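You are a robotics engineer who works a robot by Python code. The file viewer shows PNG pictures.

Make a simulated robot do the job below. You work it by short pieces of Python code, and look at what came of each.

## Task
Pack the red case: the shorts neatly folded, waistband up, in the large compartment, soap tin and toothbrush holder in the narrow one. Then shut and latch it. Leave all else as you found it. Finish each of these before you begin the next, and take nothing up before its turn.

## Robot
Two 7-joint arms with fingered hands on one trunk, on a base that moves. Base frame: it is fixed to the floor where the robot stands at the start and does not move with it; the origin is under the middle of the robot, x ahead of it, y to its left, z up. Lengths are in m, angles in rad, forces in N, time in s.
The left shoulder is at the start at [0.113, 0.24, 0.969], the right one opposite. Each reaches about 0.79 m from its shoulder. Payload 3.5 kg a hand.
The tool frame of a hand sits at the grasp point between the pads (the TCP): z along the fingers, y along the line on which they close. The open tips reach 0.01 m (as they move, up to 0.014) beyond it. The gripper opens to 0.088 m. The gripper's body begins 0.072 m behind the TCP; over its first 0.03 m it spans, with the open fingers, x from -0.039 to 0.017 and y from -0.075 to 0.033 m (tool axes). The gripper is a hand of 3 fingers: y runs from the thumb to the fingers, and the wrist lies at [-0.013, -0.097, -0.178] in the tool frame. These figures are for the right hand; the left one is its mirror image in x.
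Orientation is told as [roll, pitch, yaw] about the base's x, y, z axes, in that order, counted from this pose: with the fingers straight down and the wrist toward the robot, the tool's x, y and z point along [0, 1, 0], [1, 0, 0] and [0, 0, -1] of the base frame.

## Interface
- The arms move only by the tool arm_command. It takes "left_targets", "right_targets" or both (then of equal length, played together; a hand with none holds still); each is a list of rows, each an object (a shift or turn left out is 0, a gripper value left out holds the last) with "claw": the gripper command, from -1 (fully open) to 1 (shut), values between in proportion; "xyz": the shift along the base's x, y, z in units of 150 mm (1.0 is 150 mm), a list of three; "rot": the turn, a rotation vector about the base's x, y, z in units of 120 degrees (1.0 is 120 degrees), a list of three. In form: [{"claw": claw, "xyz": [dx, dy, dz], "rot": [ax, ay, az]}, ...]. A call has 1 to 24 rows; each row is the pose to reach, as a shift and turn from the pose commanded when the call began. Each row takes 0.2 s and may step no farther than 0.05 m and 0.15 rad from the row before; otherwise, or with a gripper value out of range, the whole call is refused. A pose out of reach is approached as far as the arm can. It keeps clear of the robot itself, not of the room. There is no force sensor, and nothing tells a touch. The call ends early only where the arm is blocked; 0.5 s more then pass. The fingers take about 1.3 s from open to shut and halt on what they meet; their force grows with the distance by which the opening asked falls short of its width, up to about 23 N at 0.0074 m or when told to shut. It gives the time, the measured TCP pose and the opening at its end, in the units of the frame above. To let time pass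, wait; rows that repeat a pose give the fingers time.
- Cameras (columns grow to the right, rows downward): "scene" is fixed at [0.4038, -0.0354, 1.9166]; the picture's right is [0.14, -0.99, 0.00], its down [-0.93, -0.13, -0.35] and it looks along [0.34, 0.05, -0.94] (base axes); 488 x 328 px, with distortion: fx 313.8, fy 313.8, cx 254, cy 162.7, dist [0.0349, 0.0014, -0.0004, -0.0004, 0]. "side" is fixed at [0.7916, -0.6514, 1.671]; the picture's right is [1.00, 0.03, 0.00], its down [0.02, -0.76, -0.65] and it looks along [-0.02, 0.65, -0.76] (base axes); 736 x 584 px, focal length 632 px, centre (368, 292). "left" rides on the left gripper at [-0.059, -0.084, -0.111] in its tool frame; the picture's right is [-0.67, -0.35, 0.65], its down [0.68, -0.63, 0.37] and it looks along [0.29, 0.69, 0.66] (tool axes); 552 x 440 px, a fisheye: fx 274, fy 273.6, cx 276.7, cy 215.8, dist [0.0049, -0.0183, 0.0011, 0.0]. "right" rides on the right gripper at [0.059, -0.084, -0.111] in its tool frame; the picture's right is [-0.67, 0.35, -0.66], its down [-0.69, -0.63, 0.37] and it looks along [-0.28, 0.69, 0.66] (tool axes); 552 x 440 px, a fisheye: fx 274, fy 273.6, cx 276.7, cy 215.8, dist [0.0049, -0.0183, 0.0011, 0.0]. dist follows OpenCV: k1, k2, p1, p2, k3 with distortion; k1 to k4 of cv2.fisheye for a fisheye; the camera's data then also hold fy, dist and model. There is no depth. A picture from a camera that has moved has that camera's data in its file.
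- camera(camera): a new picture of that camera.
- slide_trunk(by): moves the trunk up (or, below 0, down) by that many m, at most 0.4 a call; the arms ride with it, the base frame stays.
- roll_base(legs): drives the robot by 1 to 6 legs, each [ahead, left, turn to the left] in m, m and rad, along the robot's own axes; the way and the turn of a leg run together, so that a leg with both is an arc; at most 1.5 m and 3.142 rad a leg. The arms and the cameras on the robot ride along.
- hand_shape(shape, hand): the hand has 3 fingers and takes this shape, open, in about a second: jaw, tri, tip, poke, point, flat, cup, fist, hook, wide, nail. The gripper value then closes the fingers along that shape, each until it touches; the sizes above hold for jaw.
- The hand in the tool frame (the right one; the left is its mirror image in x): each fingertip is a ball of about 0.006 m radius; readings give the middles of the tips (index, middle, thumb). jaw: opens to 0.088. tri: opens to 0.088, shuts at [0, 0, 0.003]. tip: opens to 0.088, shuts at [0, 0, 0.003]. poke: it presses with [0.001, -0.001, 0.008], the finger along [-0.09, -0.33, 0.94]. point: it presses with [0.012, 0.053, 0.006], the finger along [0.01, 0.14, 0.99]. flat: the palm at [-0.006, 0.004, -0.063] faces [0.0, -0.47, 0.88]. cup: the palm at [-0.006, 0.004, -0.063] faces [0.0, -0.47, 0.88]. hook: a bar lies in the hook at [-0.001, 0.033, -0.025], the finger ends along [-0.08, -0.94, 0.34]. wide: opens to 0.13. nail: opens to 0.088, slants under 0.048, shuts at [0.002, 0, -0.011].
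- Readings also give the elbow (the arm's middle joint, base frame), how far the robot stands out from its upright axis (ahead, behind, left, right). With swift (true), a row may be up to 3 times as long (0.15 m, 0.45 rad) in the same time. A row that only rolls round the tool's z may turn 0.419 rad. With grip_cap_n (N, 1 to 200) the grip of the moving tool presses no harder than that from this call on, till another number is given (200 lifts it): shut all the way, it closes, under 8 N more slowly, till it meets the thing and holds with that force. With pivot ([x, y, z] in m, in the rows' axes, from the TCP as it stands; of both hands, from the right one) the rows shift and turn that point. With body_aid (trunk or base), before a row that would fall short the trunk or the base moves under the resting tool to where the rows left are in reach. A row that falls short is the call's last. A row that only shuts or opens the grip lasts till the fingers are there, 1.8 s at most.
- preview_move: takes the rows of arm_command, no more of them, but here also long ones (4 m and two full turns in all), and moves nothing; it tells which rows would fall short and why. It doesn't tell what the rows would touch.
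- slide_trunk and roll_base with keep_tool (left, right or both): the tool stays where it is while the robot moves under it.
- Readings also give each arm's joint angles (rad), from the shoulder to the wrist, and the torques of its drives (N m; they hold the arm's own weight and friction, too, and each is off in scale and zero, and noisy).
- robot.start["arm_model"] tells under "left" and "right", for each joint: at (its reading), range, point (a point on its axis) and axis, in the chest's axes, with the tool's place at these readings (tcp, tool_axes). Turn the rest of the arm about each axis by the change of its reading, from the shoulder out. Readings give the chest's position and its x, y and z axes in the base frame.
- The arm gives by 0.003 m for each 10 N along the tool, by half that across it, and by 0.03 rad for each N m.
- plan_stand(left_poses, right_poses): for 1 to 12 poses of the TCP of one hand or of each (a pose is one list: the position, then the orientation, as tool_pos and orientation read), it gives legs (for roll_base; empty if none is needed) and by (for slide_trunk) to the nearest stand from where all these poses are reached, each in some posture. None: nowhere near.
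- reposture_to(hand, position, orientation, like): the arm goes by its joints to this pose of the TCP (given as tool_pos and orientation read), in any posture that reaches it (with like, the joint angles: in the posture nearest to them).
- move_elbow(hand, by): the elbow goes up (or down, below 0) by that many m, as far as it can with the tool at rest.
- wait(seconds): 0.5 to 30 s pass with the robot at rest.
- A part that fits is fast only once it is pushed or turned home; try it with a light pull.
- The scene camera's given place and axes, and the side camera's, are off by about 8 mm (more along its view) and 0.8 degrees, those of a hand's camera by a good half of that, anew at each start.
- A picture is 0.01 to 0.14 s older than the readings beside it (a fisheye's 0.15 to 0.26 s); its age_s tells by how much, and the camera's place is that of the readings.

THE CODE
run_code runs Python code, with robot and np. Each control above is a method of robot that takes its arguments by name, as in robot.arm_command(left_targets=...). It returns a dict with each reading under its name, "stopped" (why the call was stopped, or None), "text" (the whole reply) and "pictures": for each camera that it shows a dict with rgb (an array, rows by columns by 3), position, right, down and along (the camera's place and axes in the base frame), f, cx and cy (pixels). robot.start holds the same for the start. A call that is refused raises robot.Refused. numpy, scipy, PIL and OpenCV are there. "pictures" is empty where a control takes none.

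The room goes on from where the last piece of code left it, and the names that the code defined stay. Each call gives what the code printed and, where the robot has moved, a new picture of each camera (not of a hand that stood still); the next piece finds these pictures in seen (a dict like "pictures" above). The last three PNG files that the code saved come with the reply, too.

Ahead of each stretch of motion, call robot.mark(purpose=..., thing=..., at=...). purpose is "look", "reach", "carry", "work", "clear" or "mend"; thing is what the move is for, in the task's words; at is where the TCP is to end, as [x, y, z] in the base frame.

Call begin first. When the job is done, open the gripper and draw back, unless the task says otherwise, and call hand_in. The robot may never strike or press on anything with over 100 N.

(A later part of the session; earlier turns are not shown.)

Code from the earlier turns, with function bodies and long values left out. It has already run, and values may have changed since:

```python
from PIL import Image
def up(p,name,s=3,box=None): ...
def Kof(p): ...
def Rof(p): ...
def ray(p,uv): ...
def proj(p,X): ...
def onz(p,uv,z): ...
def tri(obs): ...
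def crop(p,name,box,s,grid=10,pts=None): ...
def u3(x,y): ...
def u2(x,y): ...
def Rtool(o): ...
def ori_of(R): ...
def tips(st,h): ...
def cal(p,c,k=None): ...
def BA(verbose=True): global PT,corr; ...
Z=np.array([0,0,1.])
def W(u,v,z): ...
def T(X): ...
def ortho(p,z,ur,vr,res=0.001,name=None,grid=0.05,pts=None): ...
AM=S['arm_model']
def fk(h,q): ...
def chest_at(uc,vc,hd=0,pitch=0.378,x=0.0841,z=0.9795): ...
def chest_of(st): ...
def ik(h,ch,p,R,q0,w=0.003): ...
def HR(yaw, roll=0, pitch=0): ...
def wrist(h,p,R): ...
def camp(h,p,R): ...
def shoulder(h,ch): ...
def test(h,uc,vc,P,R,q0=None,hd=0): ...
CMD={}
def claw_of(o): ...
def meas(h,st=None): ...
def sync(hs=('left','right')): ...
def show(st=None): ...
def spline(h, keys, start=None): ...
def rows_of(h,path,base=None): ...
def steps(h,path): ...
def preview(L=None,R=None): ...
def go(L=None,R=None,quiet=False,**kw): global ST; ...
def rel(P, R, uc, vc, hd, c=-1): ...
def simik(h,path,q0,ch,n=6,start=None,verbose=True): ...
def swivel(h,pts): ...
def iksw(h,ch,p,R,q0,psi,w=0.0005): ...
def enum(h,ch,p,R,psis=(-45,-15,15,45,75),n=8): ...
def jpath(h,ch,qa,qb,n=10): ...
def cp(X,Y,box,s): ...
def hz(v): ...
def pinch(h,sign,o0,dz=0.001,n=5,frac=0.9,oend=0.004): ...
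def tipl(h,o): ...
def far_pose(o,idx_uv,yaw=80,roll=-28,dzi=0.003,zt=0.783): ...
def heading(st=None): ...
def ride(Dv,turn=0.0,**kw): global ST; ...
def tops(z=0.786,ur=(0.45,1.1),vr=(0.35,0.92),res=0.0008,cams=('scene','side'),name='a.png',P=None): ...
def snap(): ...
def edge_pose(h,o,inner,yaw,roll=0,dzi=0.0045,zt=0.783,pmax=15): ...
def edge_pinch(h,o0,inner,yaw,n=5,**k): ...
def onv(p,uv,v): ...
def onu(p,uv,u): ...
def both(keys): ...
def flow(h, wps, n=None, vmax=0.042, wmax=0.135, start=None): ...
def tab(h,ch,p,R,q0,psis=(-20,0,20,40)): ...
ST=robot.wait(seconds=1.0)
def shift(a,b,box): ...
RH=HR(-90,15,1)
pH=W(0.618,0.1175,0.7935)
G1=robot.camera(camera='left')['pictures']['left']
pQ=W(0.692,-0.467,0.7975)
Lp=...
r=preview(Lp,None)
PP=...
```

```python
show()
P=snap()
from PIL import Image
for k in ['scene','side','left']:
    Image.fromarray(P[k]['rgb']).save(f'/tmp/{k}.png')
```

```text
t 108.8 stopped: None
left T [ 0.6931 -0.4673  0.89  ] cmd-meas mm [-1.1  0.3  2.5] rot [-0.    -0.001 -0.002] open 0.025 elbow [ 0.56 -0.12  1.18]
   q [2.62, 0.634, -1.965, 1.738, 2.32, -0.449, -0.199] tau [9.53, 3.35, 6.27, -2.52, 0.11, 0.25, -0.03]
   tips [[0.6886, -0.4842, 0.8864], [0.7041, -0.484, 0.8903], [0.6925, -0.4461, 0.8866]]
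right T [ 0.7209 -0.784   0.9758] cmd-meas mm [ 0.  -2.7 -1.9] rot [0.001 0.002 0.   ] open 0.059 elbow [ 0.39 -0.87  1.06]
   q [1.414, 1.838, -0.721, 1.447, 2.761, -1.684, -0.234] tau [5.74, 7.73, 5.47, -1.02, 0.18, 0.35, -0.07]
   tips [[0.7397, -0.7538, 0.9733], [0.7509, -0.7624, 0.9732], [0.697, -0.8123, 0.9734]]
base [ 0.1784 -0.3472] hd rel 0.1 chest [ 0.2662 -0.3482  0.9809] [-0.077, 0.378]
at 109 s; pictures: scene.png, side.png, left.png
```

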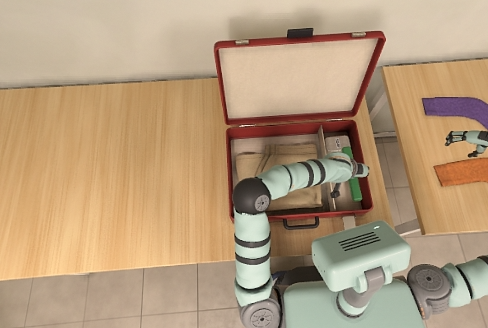

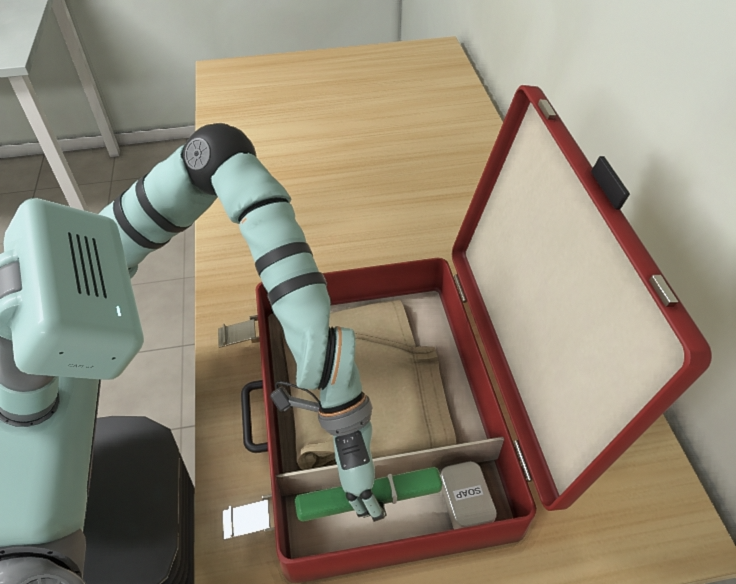

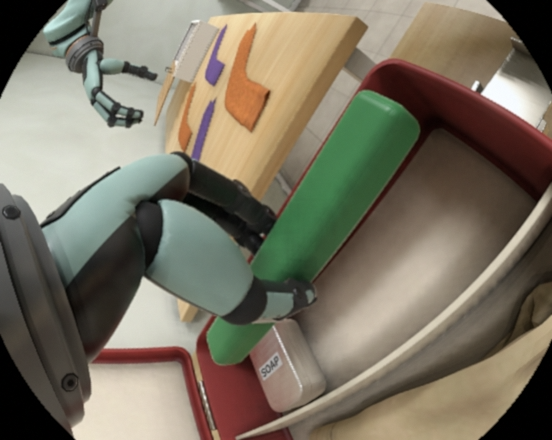

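```python
pQ=W(0.692,-0.467,0.7985)
robot.mark(purpose='carry',thing='toothbrush holder',at=[float(x) for x in pQ])
L=spline('left',[(1,W(0.692,-0.467,0.872),RH,None),(2,W(0.692,-0.467,0.842),RH,None),(3,W(0.692,-0.467,0.816),RH,None),(4,W(0.692,-0.467,0.803),RH,None),(5,pQ,RH,None)])
print(steps('left',L), CMD['left'][2])
r=preview(L)
if 'fall short' not in r['text']:
    go(L)
```

```text
(np.float64(0.03), 0.0) 1.0
every row is in reach
left fingertips at the last pose, as now bent (base frame): [[0.773, -0.331, 0.794], [0.787, -0.328, 0.798], [0.769, -0.293, 0.795]]
t 110.2 stopped: None
left T [ 0.691  -0.4692  0.7994] cmd-meas mm [ 1.   2.2 -0.9] rot [ 0.002 -0.003 -0.001] open 0.0248 elbow [ 0.57 -0.17  1.16]
   q [2.594, 0.457, -2.192, 1.765, 2.142, -0.093, -0.178] tau [9.06, 2.64, 3.18, -1.16, -0.01, -0.01, 0.05]
   tips [[0.6866, -0.4862, 0.7959], [0.701, -0.4866, 0.7986], [0.6915, -0.4484, 0.7957]]
right T [ 0.7207 -0.7843  0.9757] cmd-meas mm [ 0.2 -2.4 -1.8] rot [0.001 0.002 0.   ] open 0.059 elbow [ 0.39 -0.86  1.06]
   q [1.41, 1.838, -0.723, 1.447, 2.759, -1.681, -0.237] tau [5.48, 7.53, 5.34, -1.06, 0.12, 0.36, -0.03]
   tips [[0.7396, -0.7541, 0.9732], [0.7508, -0.7627, 0.9731], [0.6969, -0.8125, 0.9733]]
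base [ 0.1784 -0.3472] hd rel 0.1 chest [ 0.2655 -0.3494  0.9812] [-0.077, 0.378]
at 110 s; pictures: scene, left, side
```

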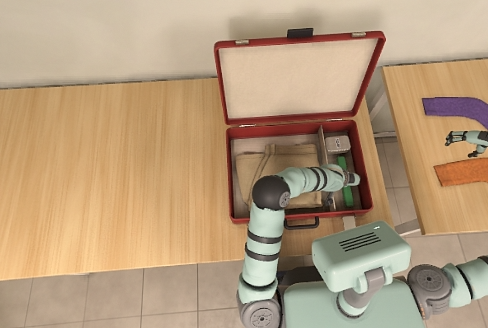

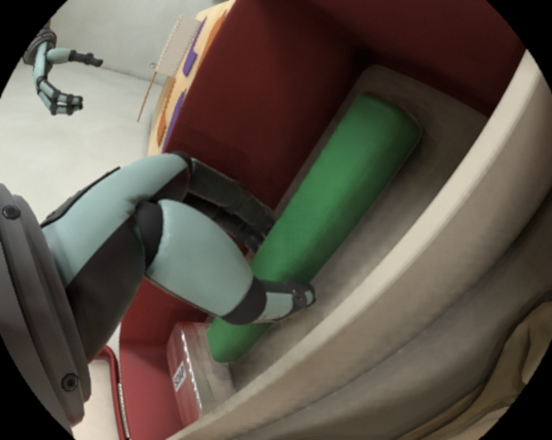

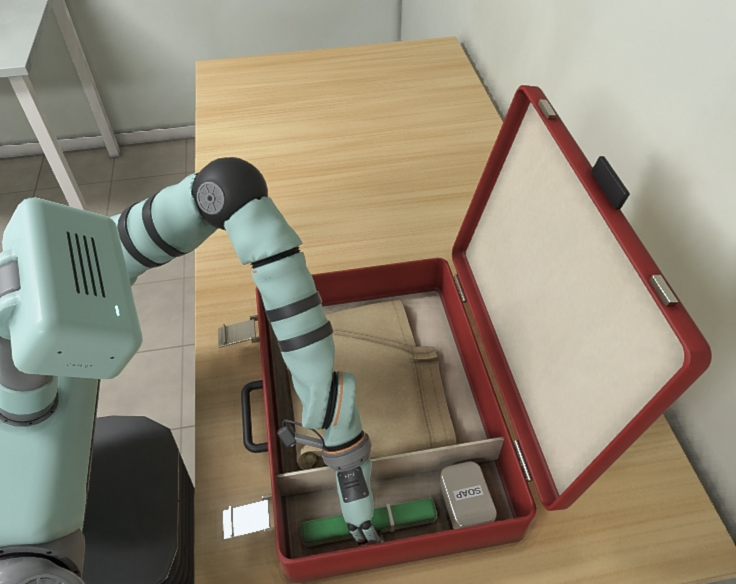

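```python
c=claw_of(0.040); print(c)
pO=W(0.692,-0.466,0.905)
robot.mark(purpose='clear',thing='toothbrush holder',at=[float(x) for x in pO])
p1=W(0.692,-0.466,0.7968)
L=[[p1,RH,1.0],[p1,RH,c],[W(0.692,-0.466,0.803),RH,c],[W(0.692,-0.466,0.825),RH,c],[W(0.692,-0.466,0.858),RH,c],[W(0.692,-0.466,0.89),RH,c],[pO,RH,c]]
print(steps('left',L))
go(L)
```

```text
0.09090909090909083
(np.float64(0.033), 0.0)
t 113.5 stopped: None
left T [ 0.6925 -0.466   0.9068] cmd-meas mm [-0.5  0.  -1.8] rot [ 0.002 -0.003 -0.001] open 0.0389 elbow [ 0.55 -0.11  1.19]
   q [2.641, 0.654, -1.953, 1.737, 2.374, -0.483, -0.223] tau [9.48, 3.49, 5.84, -2.4, 0.04, 0.24, 0.0]
   tips [[0.6891, -0.4918, 0.9037], [0.7017, -0.4925, 0.9064], [0.6934, -0.4393, 0.9035]]
right T [ 0.7209 -0.7842  0.9755] cmd-meas mm [-0.  -2.5 -1.6] rot [0.001 0.002 0.   ] open 0.059 elbow [ 0.39 -0.86  1.06]
   q [1.412, 1.838, -0.721, 1.445, 2.761, -1.682, -0.236] tau [5.77, 8.1, 5.43, -0.37, 0.14, 0.37, 0.0]
   tips [[0.7398, -0.7541, 0.973], [0.751, -0.7627, 0.9729], [0.6971, -0.8125, 0.9731]]
base [ 0.1784 -0.3472] hd rel 0.1 chest [ 0.2656 -0.3485  0.9796] [-0.077, 0.378]
at 114 s; pictures: scene, left, side
```

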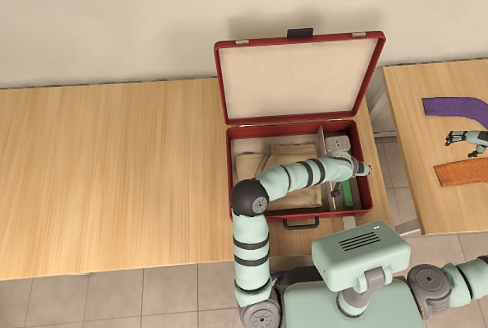

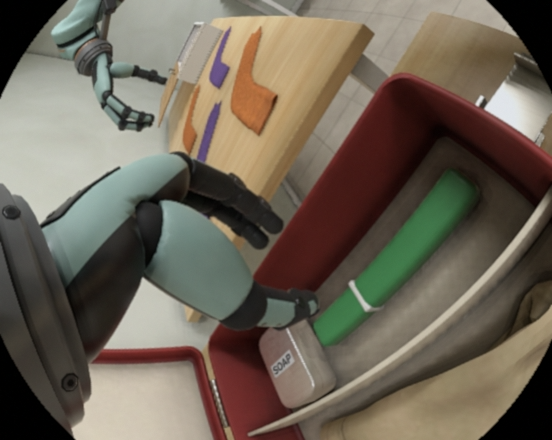

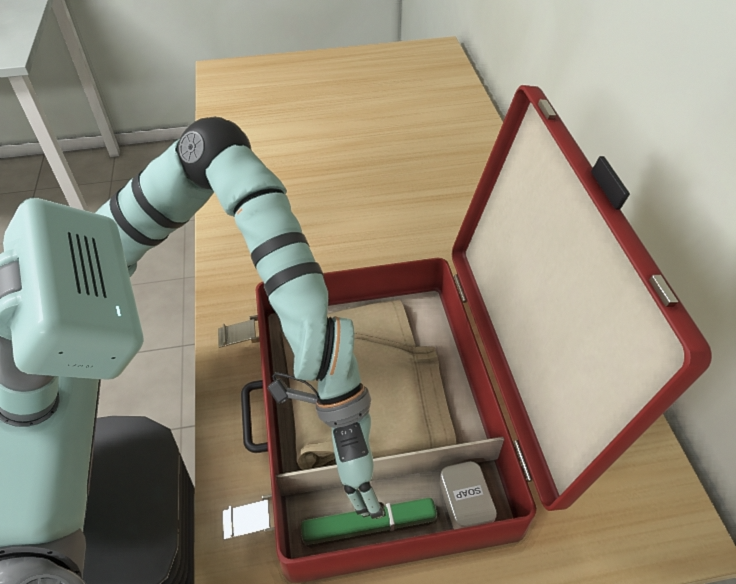

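```python
P=snap()
crop(P['side'],'a.png',(500,70,720,380),4)
crop(P['scene'],'b.png',(205,15,395,75),7)
crop(P['side'],'c.png',(205,300,305,560),5)
```

```text
at 114 s; pictures: a.png, b.png, c.png
```

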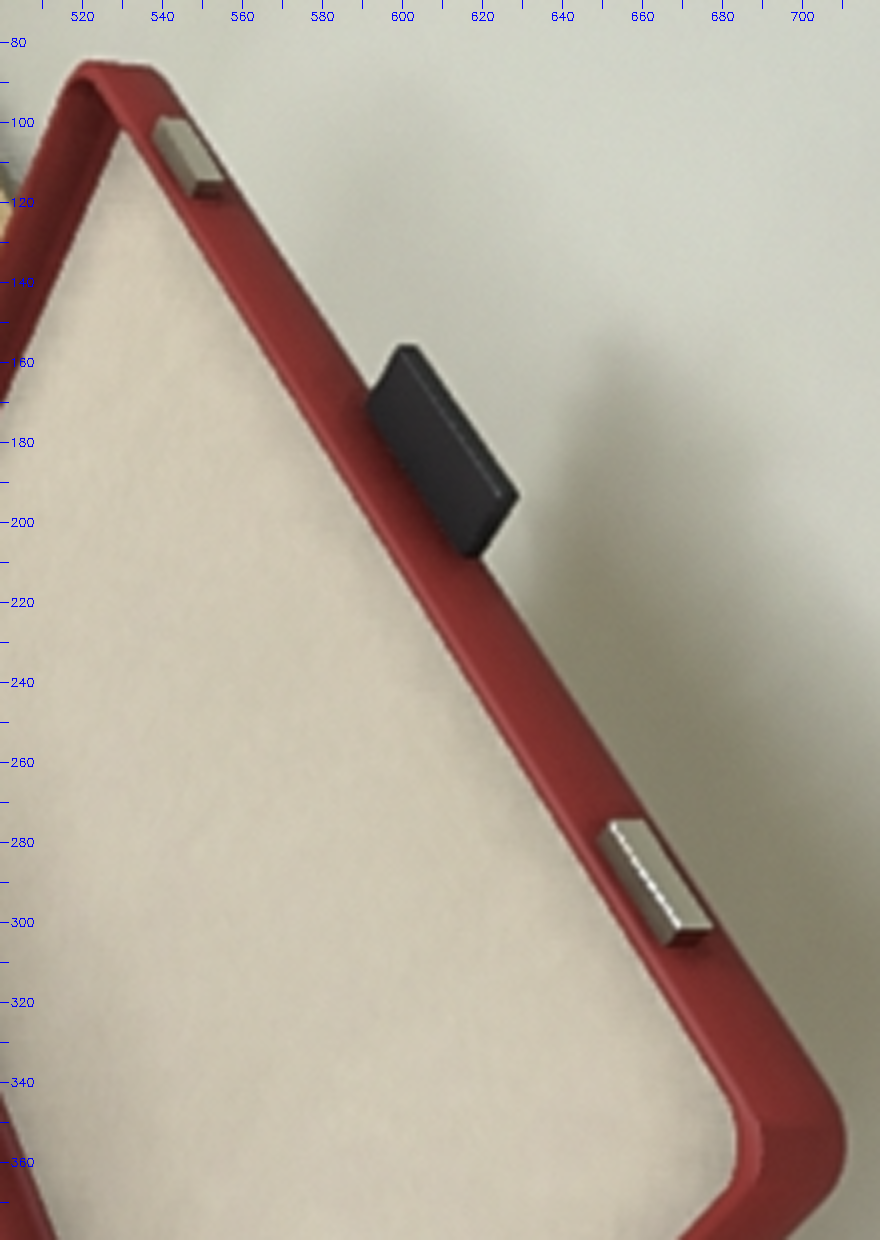

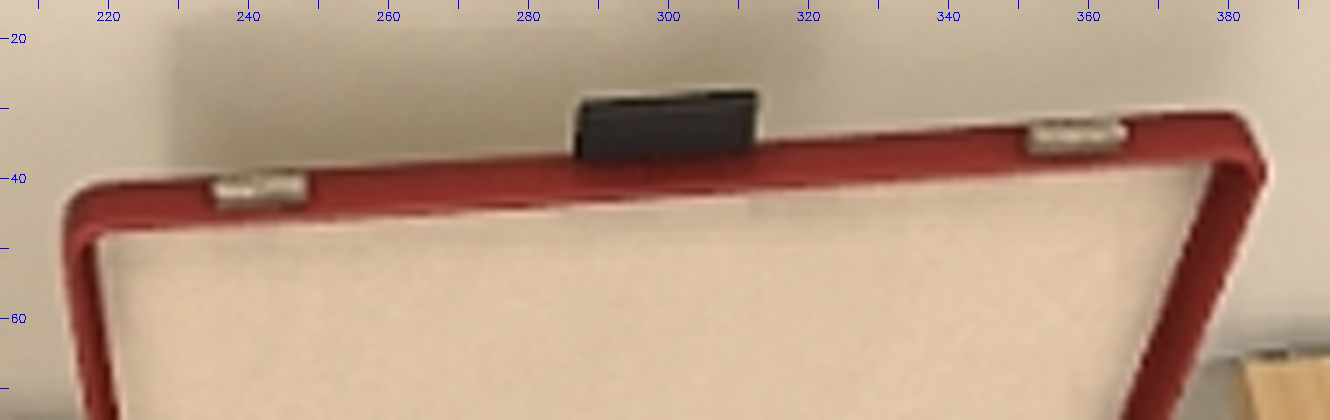

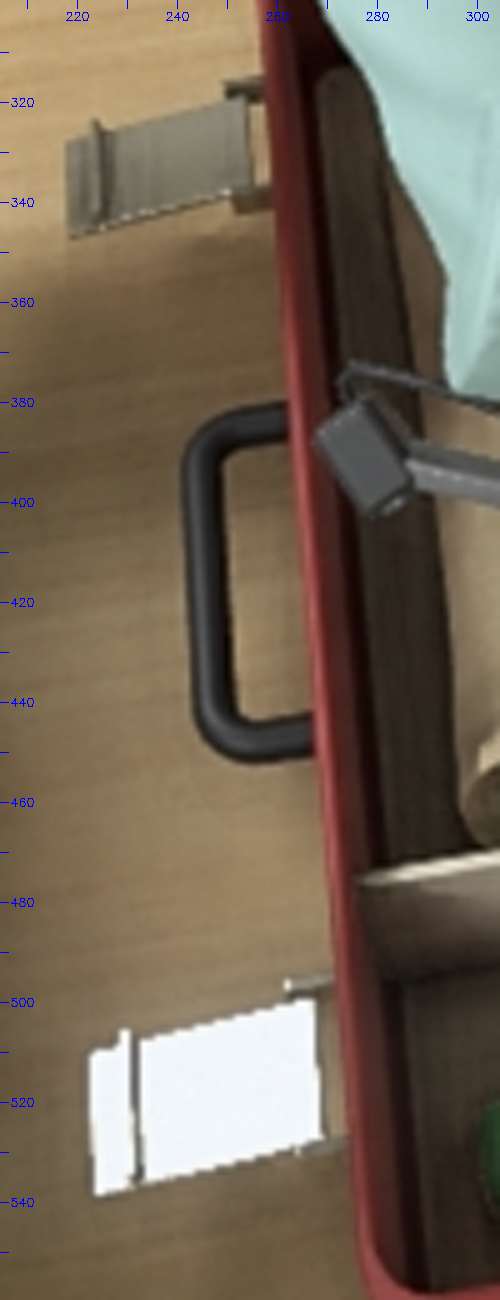

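```python
cs=cal(P['side'],'side'); cc=cal(P['scene'],'scene')
crop(P['side'],'a.png',(580,145,640,220),12,grid=5)
crop(P['side'],'b.png',(635,260,720,380),9,grid=5)
crop(P['side'],'c.png',(495,425,570,545),8,grid=5)
HG=np.array([0.911,0.865])
def pol(X):
    d=np.array([X[0],X[2]])-HG; return np.round([np.linalg.norm(d),np.degrees(np.arctan2(d[1],-d[0]))],4)
for uv,v in [((624.5,194),-0.3225),((628.5,193),-0.3225),((615,209),-0.3225),((619,208),-0.3225),((599,156),-0.2545),((603,155.5),-0.2545),((590.5,170),-0.2545)]:
    X=onv(cs,uv,v); print(uv,np.round(X,4),pol(X))
print(T(tri([(cs,(599.5,156)),(cc,(287.3,29.8))])[0]), T(tri([(cs,(624.5,194)),(cc,(312.5,28.3))])[0]))
print(T(tri([(cs,(590.5,170)),(cc,(286.5,37.3))])[0]), T(tri([(cs,(615,209)),(cc,(311.5,35.8))])[0]))
```

```text
(624.5, 194) [ 1.0084 -0.3225  1.216 ] [  0.3643 105.5071]
(628.5, 193) [ 1.0128 -0.3225  1.2167] [  0.3662 106.1497]
(615, 209) [ 1.0037 -0.3225  1.1949] [  0.3427 105.6907]
(619, 208) [ 1.0082 -0.3225  1.1956] [  0.3446 106.3877]
(599, 156) [ 1.0082 -0.2545  1.2169] [  0.3651 105.4376]
(603, 155.5) [ 1.0131 -0.2545  1.2169] [  0.3665 106.184 ]
(590.5, 170) [ 1.003  -0.2545  1.1973] [  0.3448 105.476 ]
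[ 1.0098 -0.2539  1.2168] [ 1.0091 -0.3224  1.2166]
[ 1.0041 -0.253   1.1961] [ 1.0038 -0.3227  1.1953]
at 114 s; pictures: a.png, b.png, c.png
```

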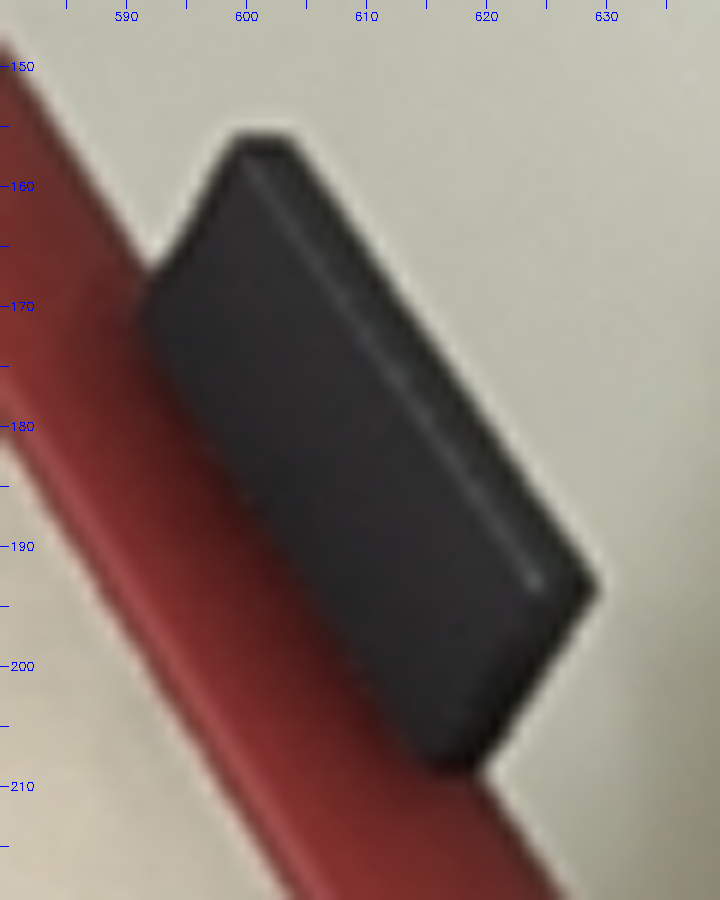

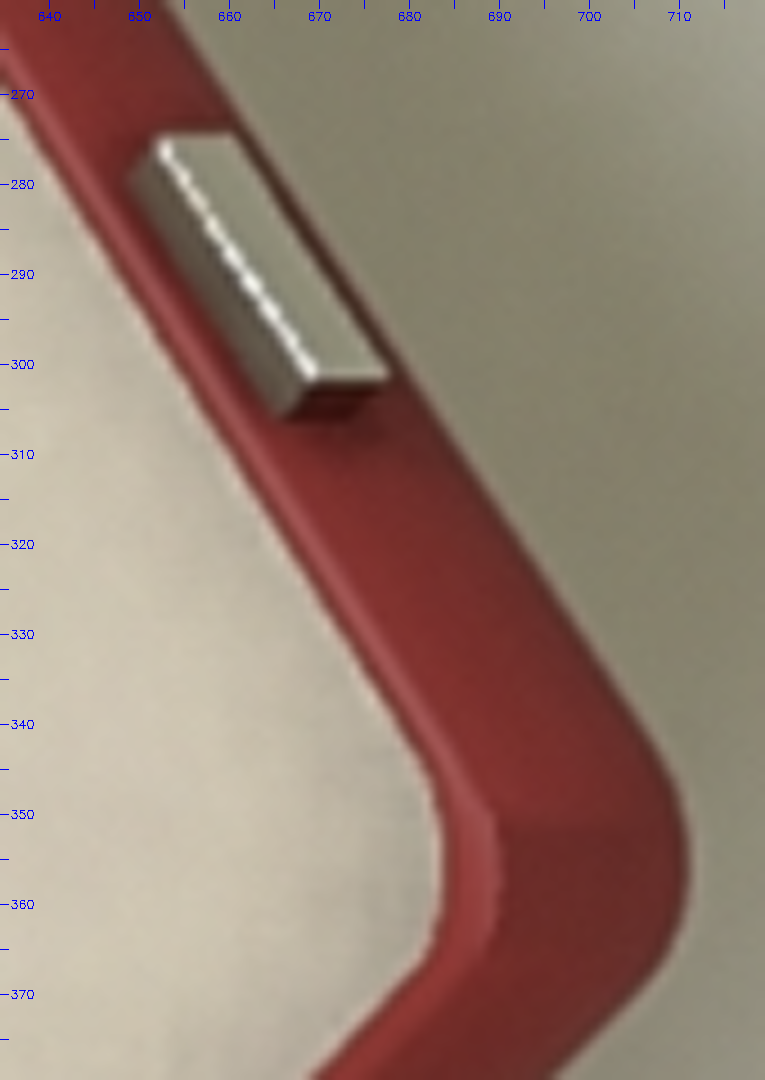

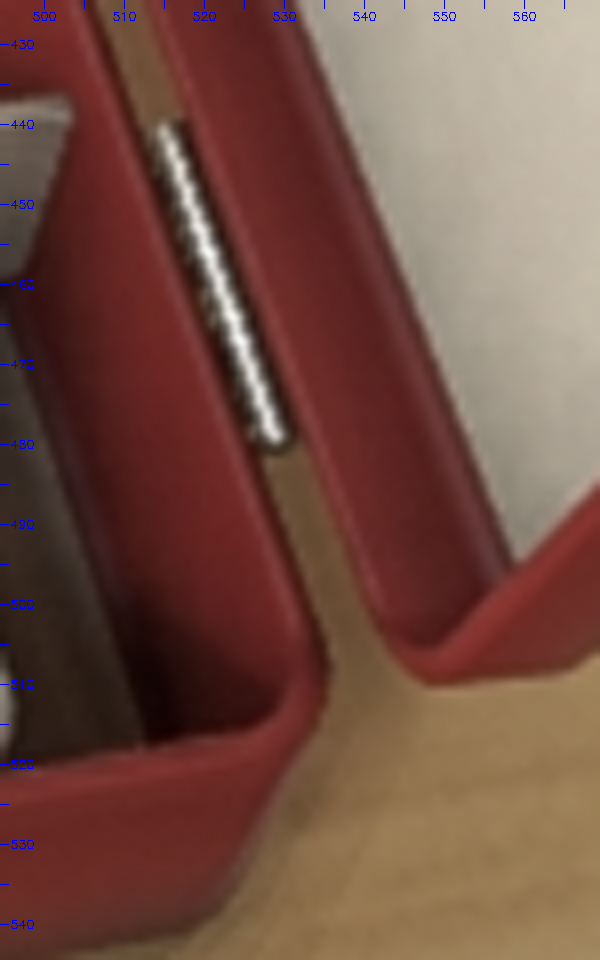

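```python
print(ST['text'][:2500])
def tabp(th,r=0.356,n=0.018,v=-0.288):
    # lid angle th (deg); r along the lid from the hinge, n off the seam plane
    a=np.radians(th); er=np.array([-np.cos(a),np.sin(a)]); en=np.array([np.sin(a),np.cos(a)])
    x=HG+r*er+n*en; return W(x[0],v,x[1])
print(T(tabp(103)),T(tabp(0)))
for h in ['left','right']:
  for pit in [-13,0,15,30,45]:
    pose=[float(x) for x in np.r_[tabp(103),ori_of(HR(0,0,pit))]]
    r=robot.plan_stand(**{h+'_poses':[pose]})
    print(h,pit,r['text'])
```

```text
time_s: 113.5
left_tool_pos: [0.774, -0.3125, 0.9068]
left_orientation: [0.259, -0.019, -1.361]
left_opening: 0.0389
left_shape: jaw
left_fingertips: [[-0.0042, 0.0257, 0.0026], [0.0086, 0.0265, 0.0032], [0.0002, -0.0268, 0.0029]]
left_joint angles: [2.641, 0.654, -1.953, 1.737, 2.374, -0.483, -0.223]
left_joint torques: [9.48, 3.49, 5.84, -2.4, 0.04, 0.24, 0.0]
left_elbow: [0.5661, 0.0037, 1.1877]
right_tool_pos: [0.8677, -0.6179, 0.9755]
right_orientation: [-0.001, -0.004, 1.082]
right_opening: 0.059
right_shape: jaw
right_fingertips: [[0.0049, 0.0352, 0.0026], [-0.0092, 0.0358, 0.0028], [0.0001, -0.037, 0.0023]]
right_joint angles: [1.412, 1.838, -0.721, 1.445, 2.761, -1.682, -0.236]
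right_joint torques: [5.77, 8.1, 5.43, -0.37, 0.14, 0.37, 0.0]
right_elbow: [0.5627, -0.7644, 1.0609]
left joints allow a turn about the tool's z of: [1.396, -0.349]
trunk travel left (down, up): [-0.077, 0.378]
robot x, y, heading: [0.2464, -0.3027, 0.211]
stands out: [0.591, 0.263, 0.298, 0.592]
chest position: [0.332, -0.2859, 0.9796]
chest axes: [[0.9087, 0.1959, -0.3687], [-0.21, 0.9777, 0.0018], [0.3608, 0.0758, 0.9296]]
[ 1.0086 -0.288   1.2078] [ 0.555 -0.288  0.883]
left -13 legs: [[0.075, 0.075, 0.0], [0.0, 0.0, -1.571]]
by: 0.3
left 0 legs: [[0.075, 0.0, 0.0], [0.0, 0.0, -1.047]]
by: 0.1
left 15 legs: [[0.075, -0.075, 0.0], [0.0, 0.0, -0.524]]
by: 0.1
left 30 legs: [[0.075, 0.0, 0.0], [0.0, 0.0, -0.524]]
by: 0.0
left 45 legs: [[0.075, 0.0, 0.0], [0.0, 0.0, -0.262]]
by: 0.0
right -13 legs: [[0.075, 0.075, 0.0], [0.0, 0.0, 1.571]]
by: 0.3
right 0 legs: [[0.075, 0.075, 0.0], [0.0, 0.0, 1.047]]
by: 0.1
right 15 legs: [[0.075, 0.0, 0.0], [0.0, 0.0, 1.047]]
by: 0.1
right 30 legs: [[0.15, 0.15, 0.0], [0.0, 0.0, 0.262]]
by: 0.0
right 45 legs: [[0.15, 0.15, 0.0]]
by: 0.0
at 114 s; pictures: scene, side
```

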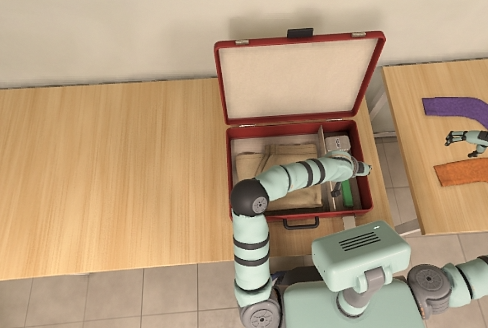

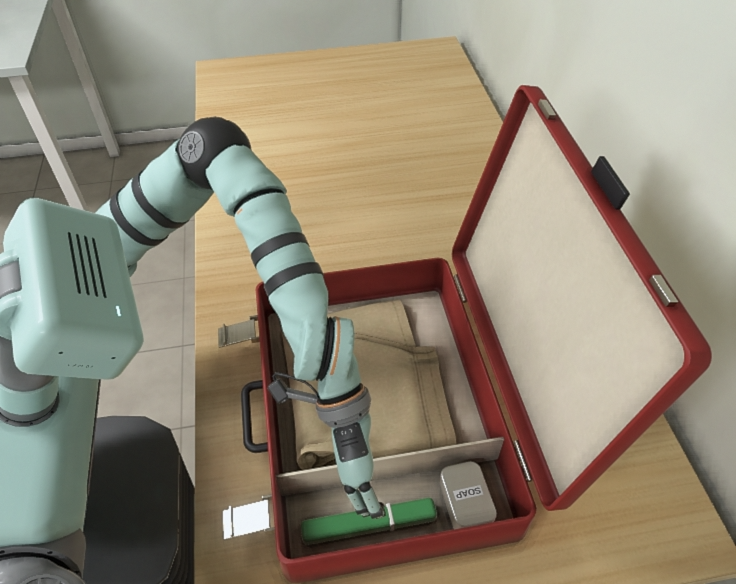

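```python
for th,pit,roll in [(103,45,0),(103,55,0),(103,65,0),(103,35,0),(92,25,0),(92,35,0),(85,30,0),(103,45,25),(103,45,-25)]:
    print('---',th,pit,roll, np.round(T(wrist('left',tabp(th),HR(0,roll,pit))),3), round(np.linalg.norm(wrist('left',tabp(th),HR(0,roll,pit))-shoulder('left',chest_of(ST))),3))
    r=robot.preview_move(left_targets=rows_of('left',[[tabp(th),HR(0,roll,pit),0.0]]))
    print(r['text'][:600])
print(AM['left']['range'])
```

```text
--- 103 45 0 [ 0.814 -0.275  1.265] 0.621
every row is in reach
left fingertips at the last pose, as now bent (base frame): [[1.067, -0.073, 1.224], [1.064, -0.059, 1.224], [1.03, -0.076, 1.186]]
--- 103 55 0 [ 0.807 -0.275  1.23 ] 0.599
every row is in reach
left fingertips at the last pose, as now bent (base frame): [[1.064, -0.074, 1.227], [1.061, -0.06, 1.227], [1.033, -0.075, 1.184]]
--- 103 65 0 [ 0.806 -0.275  1.195] 0.584
every row is in reach
left fingertips at the last pose, as now bent (base frame): [[1.061, -0.075, 1.23], [1.058, -0.061, 1.23], [1.038, -0.074, 1.182]]
--- 103 35 0 [ 0.827 -0.275  1.298] 0.648
left hand would fall short: row 1 (row 1: the arm is stretched; short by 0.025 m and 0.087 rad; no clear posture reaches the last pose from here; it does with the base 0.1 m ahead and 0.0 to the left; it does with the tool turned by [0.105, -0.506, 0.0] rad about the base axes; with body_aid the robot looks for a place from which the rows are in reach)
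left fingertips at the last pose, as now bent (base frame): [[1.07, -0.073, 1.22], [1.067, -0.059, 1.22], [1.026, -0.077, 1.19]]
--- 92 25 0 [ 0.778 -0.275  1.34 ] 0.632
every row is in reach
left fingertips at the last pose, as now bent (base frame): [[1.006, -0.086, 1.228], [1.003, -0.072, 1.228], [0.958, -0.091, 1.206]]
--- 92 35 0 [ 0.76  -0.275  1.31 ] 0.601
every row is in reach
left fingertips at the last pose, as now bent (base frame): [[1.004, -0.086, 1.232], [1.001, -0.073, 1.232], [0.96, -0.091, 1.202]]
--- 85 30 0 [ 0.725 -0.275  1.327] 0.584
every row is in reach
left fingertips at the last pose, as now bent (base frame): [[0.962, -0.095, 1.231], [0.959, -0.082, 1.231], [0.916, -0.1, 1.205]]
--- 103 45 25 [ 0.822 -0.351  1.257] 0.648
left hand would fall short: row 1 (row 1: the arm is stretched; short by 0.023 m and 0.087 rad; no clear posture reaches the last pose from here; it does with the base 0.1 m ahead and 0.0 to the left; it does with the tool turned by [-0.07, -0.367, -0.367] rad about the base axes; with body_aid the robot looks for a place from which the rows are in reach)
left fingertips at the last pose, as now bent (base frame): [[1.068, -0.071, 1.223], [1.061, -0.06, 1.227], [1.029, -0.075, 1.186]]
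--- 103 45 -25 [ 0.83  -0.201  1.249] 0.612
every row is in reach
left fingertips at the last pose, as now bent (base frame): [[1.066, -0.074, 1.225], [1.067, -0.061, 1.221], [1.03, -0.077, 1.186]]
[[-1.15192, 2.96706], [-0.40143, 2.56563], [-2.56563, 2.56563], [0.03491, 2.51327], [-2.86234, 2.86234], [-2.86234, 2.86234], [-3.00197, 3.00197]]
at 114 s; pictures: scene, side
```

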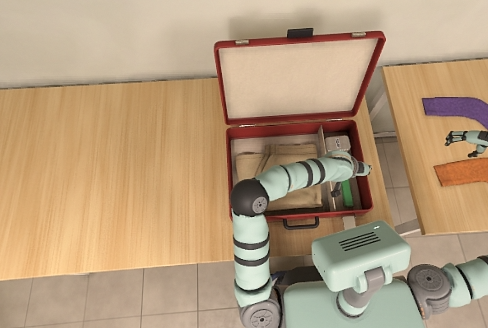

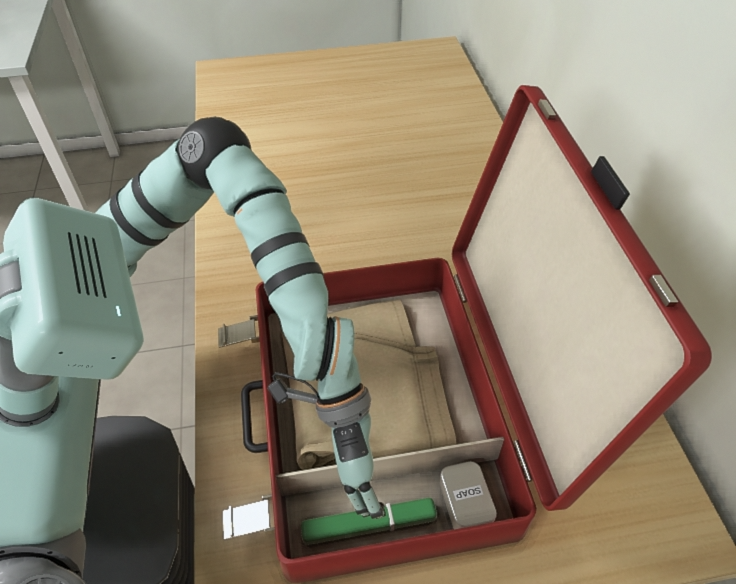

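```python
VT=-0.280
def lidpt(th,r,n,v=VT): return tabp(th,r,n,v)
def hook(th,pit,d,r,n,roll=0,v=VT):
    # pose with the fingertips' middle at lid coords (r,n); d = distance between tip centres
    R=HR(0,roll,pit); tipl=np.array([0.002,d/2,0.003])
    return [lidpt(th,r,n,v)-R@tipl,R,claw_of(max(d-0.012,0))]
ch=chest_of(ST); sh=shoulder('left',ch)
keys=[(103,44,0.080,0.383,0.034),(103,44,0.080,0.358,0.038),(97,33,0.068,0.358,0.031),(91,26,0.056,0.358,0.028),(86,22,0.048,0.358,0.027),(81,21,0.034,0.358,0.027),(76,21,0.02,0.357,0.0265),(70,23,0.017,0.357,0.0265),(60,30,0.017,0.356,0.0265),(47,41,0.017,0.356,0.0265)]
for roll in [0,-15]:
  for k in keys:
    p,R,c=hook(*k,roll=roll); w=wrist('left',p,R); print(roll,k,np.round(T(p),3),'wr',np.round(T(w),3),'dist %.3f'%np.linalg.norm(w-sh))
pre=hook(*keys[0],roll=-10)
L=flow('left',[(W(0.715,-0.44,0.98),None,None),(W(0.80,-0.34,1.14),None,None),(pre[0]+W(-0.055,0,0.012),pre[1],pre[2])])
print(len(L),steps('left',L))
q=simik('left',L,ST['left_joint angles'] if 'left_joint angles' in ST else None,ch)
r=preview(L)
```

```text
0 (103, 44, 0.08, 0.383, 0.034) [ 0.999 -0.282  1.205] wr [ 0.806 -0.269  1.266] dist 0.613
0 (103, 44, 0.08, 0.358, 0.038) [ 0.998 -0.282  1.18 ] wr [ 0.804 -0.269  1.24 ] dist 0.599
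0 (97, 33, 0.068, 0.358, 0.031) [ 0.955 -0.282  1.201] wr [ 0.777 -0.269  1.297] dist 0.605
0 (91, 26, 0.056, 0.358, 0.028) [ 0.919 -0.282  1.213] wr [ 0.754 -0.269  1.33 ] dist 0.606
0 (86, 22, 0.048, 0.358, 0.027) [ 0.89  -0.282  1.218] wr [ 0.733 -0.269  1.347] dist 0.600
0 (81, 21, 0.034, 0.358, 0.027) [ 0.865 -0.282  1.22 ] wr [ 0.71  -0.269  1.351] dist 0.587
0 (76, 21, 0.02, 0.357, 0.0265) [ 0.84  -0.282  1.217] wr [ 0.686 -0.269  1.348] dist 0.568
0 (70, 23, 0.017, 0.357, 0.0265) [ 0.805 -0.282  1.209] wr [ 0.646 -0.269  1.335] dist 0.532
0 (60, 30, 0.017, 0.356, 0.0265) [ 0.747 -0.282  1.185] wr [ 0.574 -0.269  1.291] dist 0.455
0 (47, 41, 0.017, 0.356, 0.0265) [ 0.679 -0.282  1.14 ] wr [ 0.489 -0.269  1.211] dist 0.349
-15 (103, 44, 0.08, 0.383, 0.034) [ 0.999 -0.281  1.205] wr [ 0.812 -0.223  1.259] dist 0.604
-15 (103, 44, 0.08, 0.358, 0.038) [ 0.997 -0.281  1.18 ] wr [ 0.811 -0.223  1.234] dist 0.591
-15 (97, 33, 0.068, 0.358, 0.031) [ 0.955 -0.281  1.201] wr [ 0.782 -0.223  1.289] dist 0.594
-15 (91, 26, 0.056, 0.358, 0.028) [ 0.919 -0.281  1.213] wr [ 0.758 -0.223  1.322] dist 0.593
-15 (86, 22, 0.048, 0.358, 0.027) [ 0.889 -0.281  1.218] wr [ 0.736 -0.223  1.338] dist 0.587
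-15 (81, 21, 0.034, 0.358, 0.027) [ 0.865 -0.281  1.22 ] wr [ 0.714 -0.223  1.343] dist 0.573
-15 (76, 21, 0.02, 0.357, 0.0265) [ 0.84  -0.281  1.217] wr [ 0.689 -0.223  1.34 ] dist 0.553
-15 (70, 23, 0.017, 0.357, 0.0265) [ 0.805 -0.281  1.209] wr [ 0.649 -0.223  1.327] dist 0.516
-15 (60, 30, 0.017, 0.356, 0.0265) [ 0.747 -0.281  1.185] wr [ 0.579 -0.223  1.283] dist 0.438
-15 (47, 41, 0.017, 0.356, 0.0265) [ 0.679 -0.281  1.14 ] wr [ 0.495 -0.223  1.204] dist 0.329
13 (np.float64(0.0412), 0.133)
left 0 err 0.0000 0.000 [ 2.68  0.69 -1.98  1.75  2.37 -0.45 -0.19] elbow [0.56 0.01 1.2 ]
left 1 err 0.0000 0.000 [ 2.78  0.74 -2.05  1.78  2.36 -0.38 -0.1 ] elbow [0.53 0.01 1.22]
left 2 err 0.0000 0.000 [ 2.87  0.78 -2.13  1.8   2.35 -0.32 -0.02] elbow [0.51 0.02 1.24]
left 3 err 0.0000 0.000 [ 2.92  0.85 -2.14  1.81  2.18 -0.33  0.21] elbow [0.49 0.04 1.24]
left 4 err 0.0000 0.000 [ 2.92  0.93 -2.09  1.8   1.98 -0.39  0.48] elbow [0.49 0.06 1.24]
left 5 err 0.0000 0.000 [ 2.92  0.99 -2.06  1.78  1.86 -0.46  0.68] elbow [0.48 0.07 1.24]
left 6 err 0.0000 0.000 [ 2.92  1.03 -2.04  1.75  1.76 -0.53  0.84] elbow [0.47 0.08 1.23]
left 7 err 0.0000 0.000 [ 2.92  1.05 -2.03  1.71  1.67 -0.58  1.  ] elbow [0.47 0.09 1.23]
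left 8 err 0.0000 0.000 [ 2.92  1.03 -2.05  1.64  1.6  -0.61  1.14] elbow [0.47 0.08 1.23]
left 9 err 0.0000 0.000 [ 2.9   0.99 -2.07  1.53  1.55 -0.63  1.25] elbow [0.48 0.07 1.23]
left 10 err 0.0000 0.000 [ 2.87  0.93 -2.08  1.39  1.52 -0.65  1.35] elbow [0.49 0.06 1.23]
left 11 err 0.0000 0.000 [ 2.82  0.85 -2.09  1.21  1.53 -0.67  1.41] elbow [0.52 0.04 1.22]
left 12 err 0.0000 0.000 [ 2.79  0.8  -2.09  1.12  1.54 -0.68  1.42] elbow [0.53 0.03 1.22]
every row is in reach
left fingertips at the last pose, as now bent (base frame): [[1.003, -0.081, 1.233], [1.001, -0.067, 1.232], [0.965, -0.084, 1.196]]
at 114 s; pictures: scene, side
```

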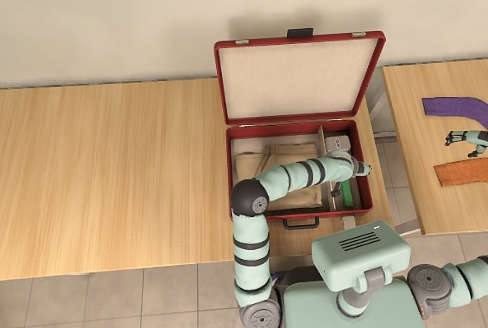

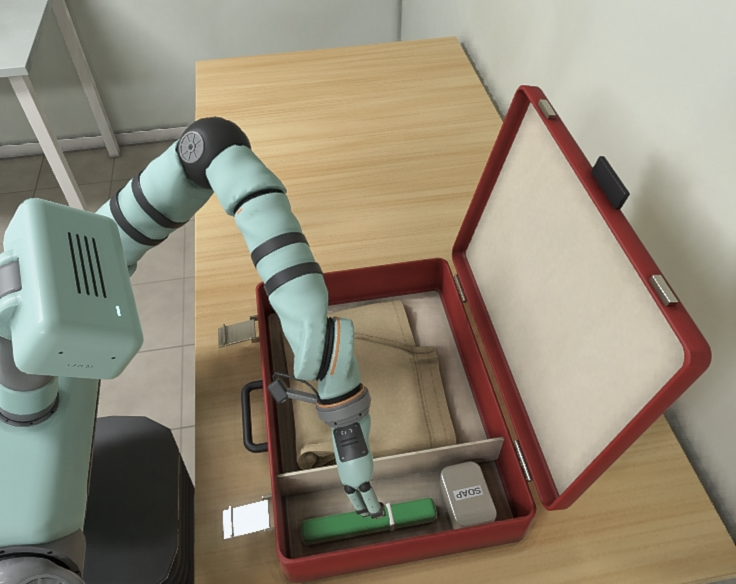

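```python
RO=-8
pre=hook(*keys[0],roll=RO)
pA=pre[0]+W(-0.045,0,0.006)
robot.mark(purpose='reach',thing='lid of the red case',at=[float(x) for x in hook(*keys[1],roll=RO)[0]])
L=flow('left',[(W(0.712,-0.44,0.98),None,None),(W(0.80,-0.34,1.14),None,None),(pA,pre[1],pre[2])])
print(len(L),steps('left',L))
r=preview(L)
if 'fall short' not in r['text']:
    go(L,grip_cap_n=14)
```

```text
13 (np.float64(0.0415), 0.134)
every row is in reach
left fingertips at the last pose, as now bent (base frame): [[1.013, -0.078, 1.227], [1.011, -0.065, 1.226], [0.975, -0.081, 1.19]]
t 116.7 stopped: None
left T [ 0.9528 -0.2785  1.21  ] cmd-meas mm [ 1.5 -3.1  1.1] rot [-0.     0.    -0.002] open 0.0693 elbow [ 0.55 -0.06  1.18]
   q [2.583, 0.848, -1.677, 1.112, 1.358, -0.934, 1.398] tau [10.43, 2.08, 5.43, -1.97, -0.37, 0.17, 0.0]
   tips [[0.9835, -0.2836, 1.2361], [0.9842, -0.2698, 1.2353], [0.9258, -0.2793, 1.1789]]
right T [ 0.7209 -0.7841  0.9757] cmd-meas mm [ 0.1 -2.6 -1.8] rot [0.001 0.002 0.   ] open 0.059 elbow [ 0.39 -0.86  1.06]
   q [1.412, 1.84, -0.723, 1.445, 2.763, -1.682, -0.237] tau [5.72, 7.76, 5.62, -0.97, 0.23, 0.33, -0.03]
   tips [[0.7397, -0.7539, 0.9732], [0.7509, -0.7625, 0.9731], [0.697, -0.8124, 0.9733]]
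base [ 0.1783 -0.3471] hd rel 0.1 chest [ 0.2659 -0.348   0.9795] [-0.077, 0.378]
at 117 s; pictures: scene, left, side
```

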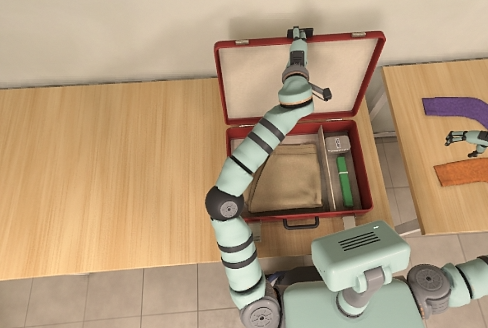

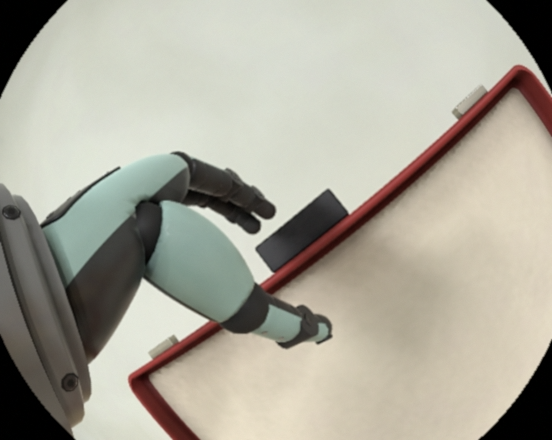

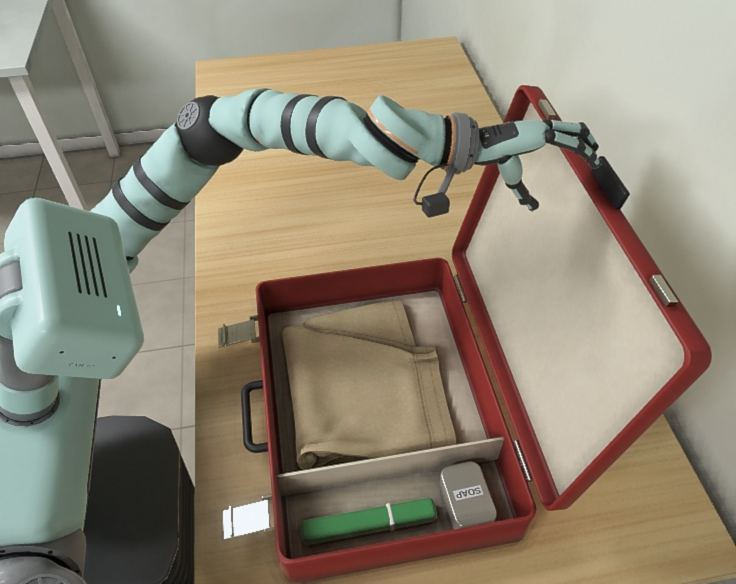

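```python
P=snap(); cs=cal(P['side'],'side'); cl=cal(P['left'],'left')
tp=[lidpt(103,r,n,v) for r,n in [(0.366,0.0155),(0.344,0.0155),(0.344,0.0)] for v in (-0.2545,-0.3225)]
tl=[W(*t) for t in np.array(tips(ST,'left'))] if np.array(tips(ST,'left'))[0][1]<-0.2 else tips(ST,'left')
crop(P['side'],'a.png',(440,90,650,230),5,pts=proj(cs,np.array(tl+tp)))
crop(P['left'],'b.png',(170,140,370,360),4,pts=proj(cl,np.array(tl+tp)))
crop(P['side'],'c.png',(250,250,540,580),3)
print(T(tri([(cl,(256,248)),(cs,(599.5,156))])[0]),T(tri([(cl,(329,189.5)),(cs,(624.5,194))])[0]))
print([np.round(T(x),4) for x in tp])
```

```text
Traceback (most recent call last):
  File "code88", line 4, in <module>
    crop(P['side'],'a.png',(440,90,650,230),5,pts=proj(cs,np.array(tl+tp)))
                                                                   ~~^~~
ValueError: operands could not be broadcast together with shapes (3,3) (6,3)
at 117 s; pictures: none, as the robot has not moved
```

```python
tl=np.array(tips(ST,'left')); print(tl)
if tl[0][1]<-0.2: tl=np.array([W(*t) for t in tl])
al=np.vstack([tl,np.array(tp)])
crop(P['side'],'a.png',(440,90,650,230),5,pts=proj(cs,al))
crop(P['left'],'b.png',(170,140,370,360),4,pts=proj(cl,al))
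crop(P['side'],'c.png',(250,250,540,580),3)
print(T(tri([(cl,(256,248)),(cs,(599.5,156))])[0]),T(tri([(cl,(329,189.5)),(cs,(624.5,194))])[0]))
print([np.round(T(x),4) for x in tp])
```

```text
[[ 1.0209 -0.0738  1.2361]
 [ 1.0188 -0.0602  1.2353]
 [ 0.9636 -0.0815  1.1789]]
[ 1.0083 -0.2544  1.2179] [ 1.0081 -0.3224  1.2171]
[array([ 1.0084, -0.2545,  1.2181]), array([ 1.0084, -0.3225,  1.2181]), array([ 1.0035, -0.2545,  1.1967]), array([ 1.0035, -0.3225,  1.1967]), array([ 0.9884, -0.2545,  1.2002]), array([ 0.9884, -0.3225,  1.2002])]
at 117 s; pictures: a.png, b.png, c.png
```

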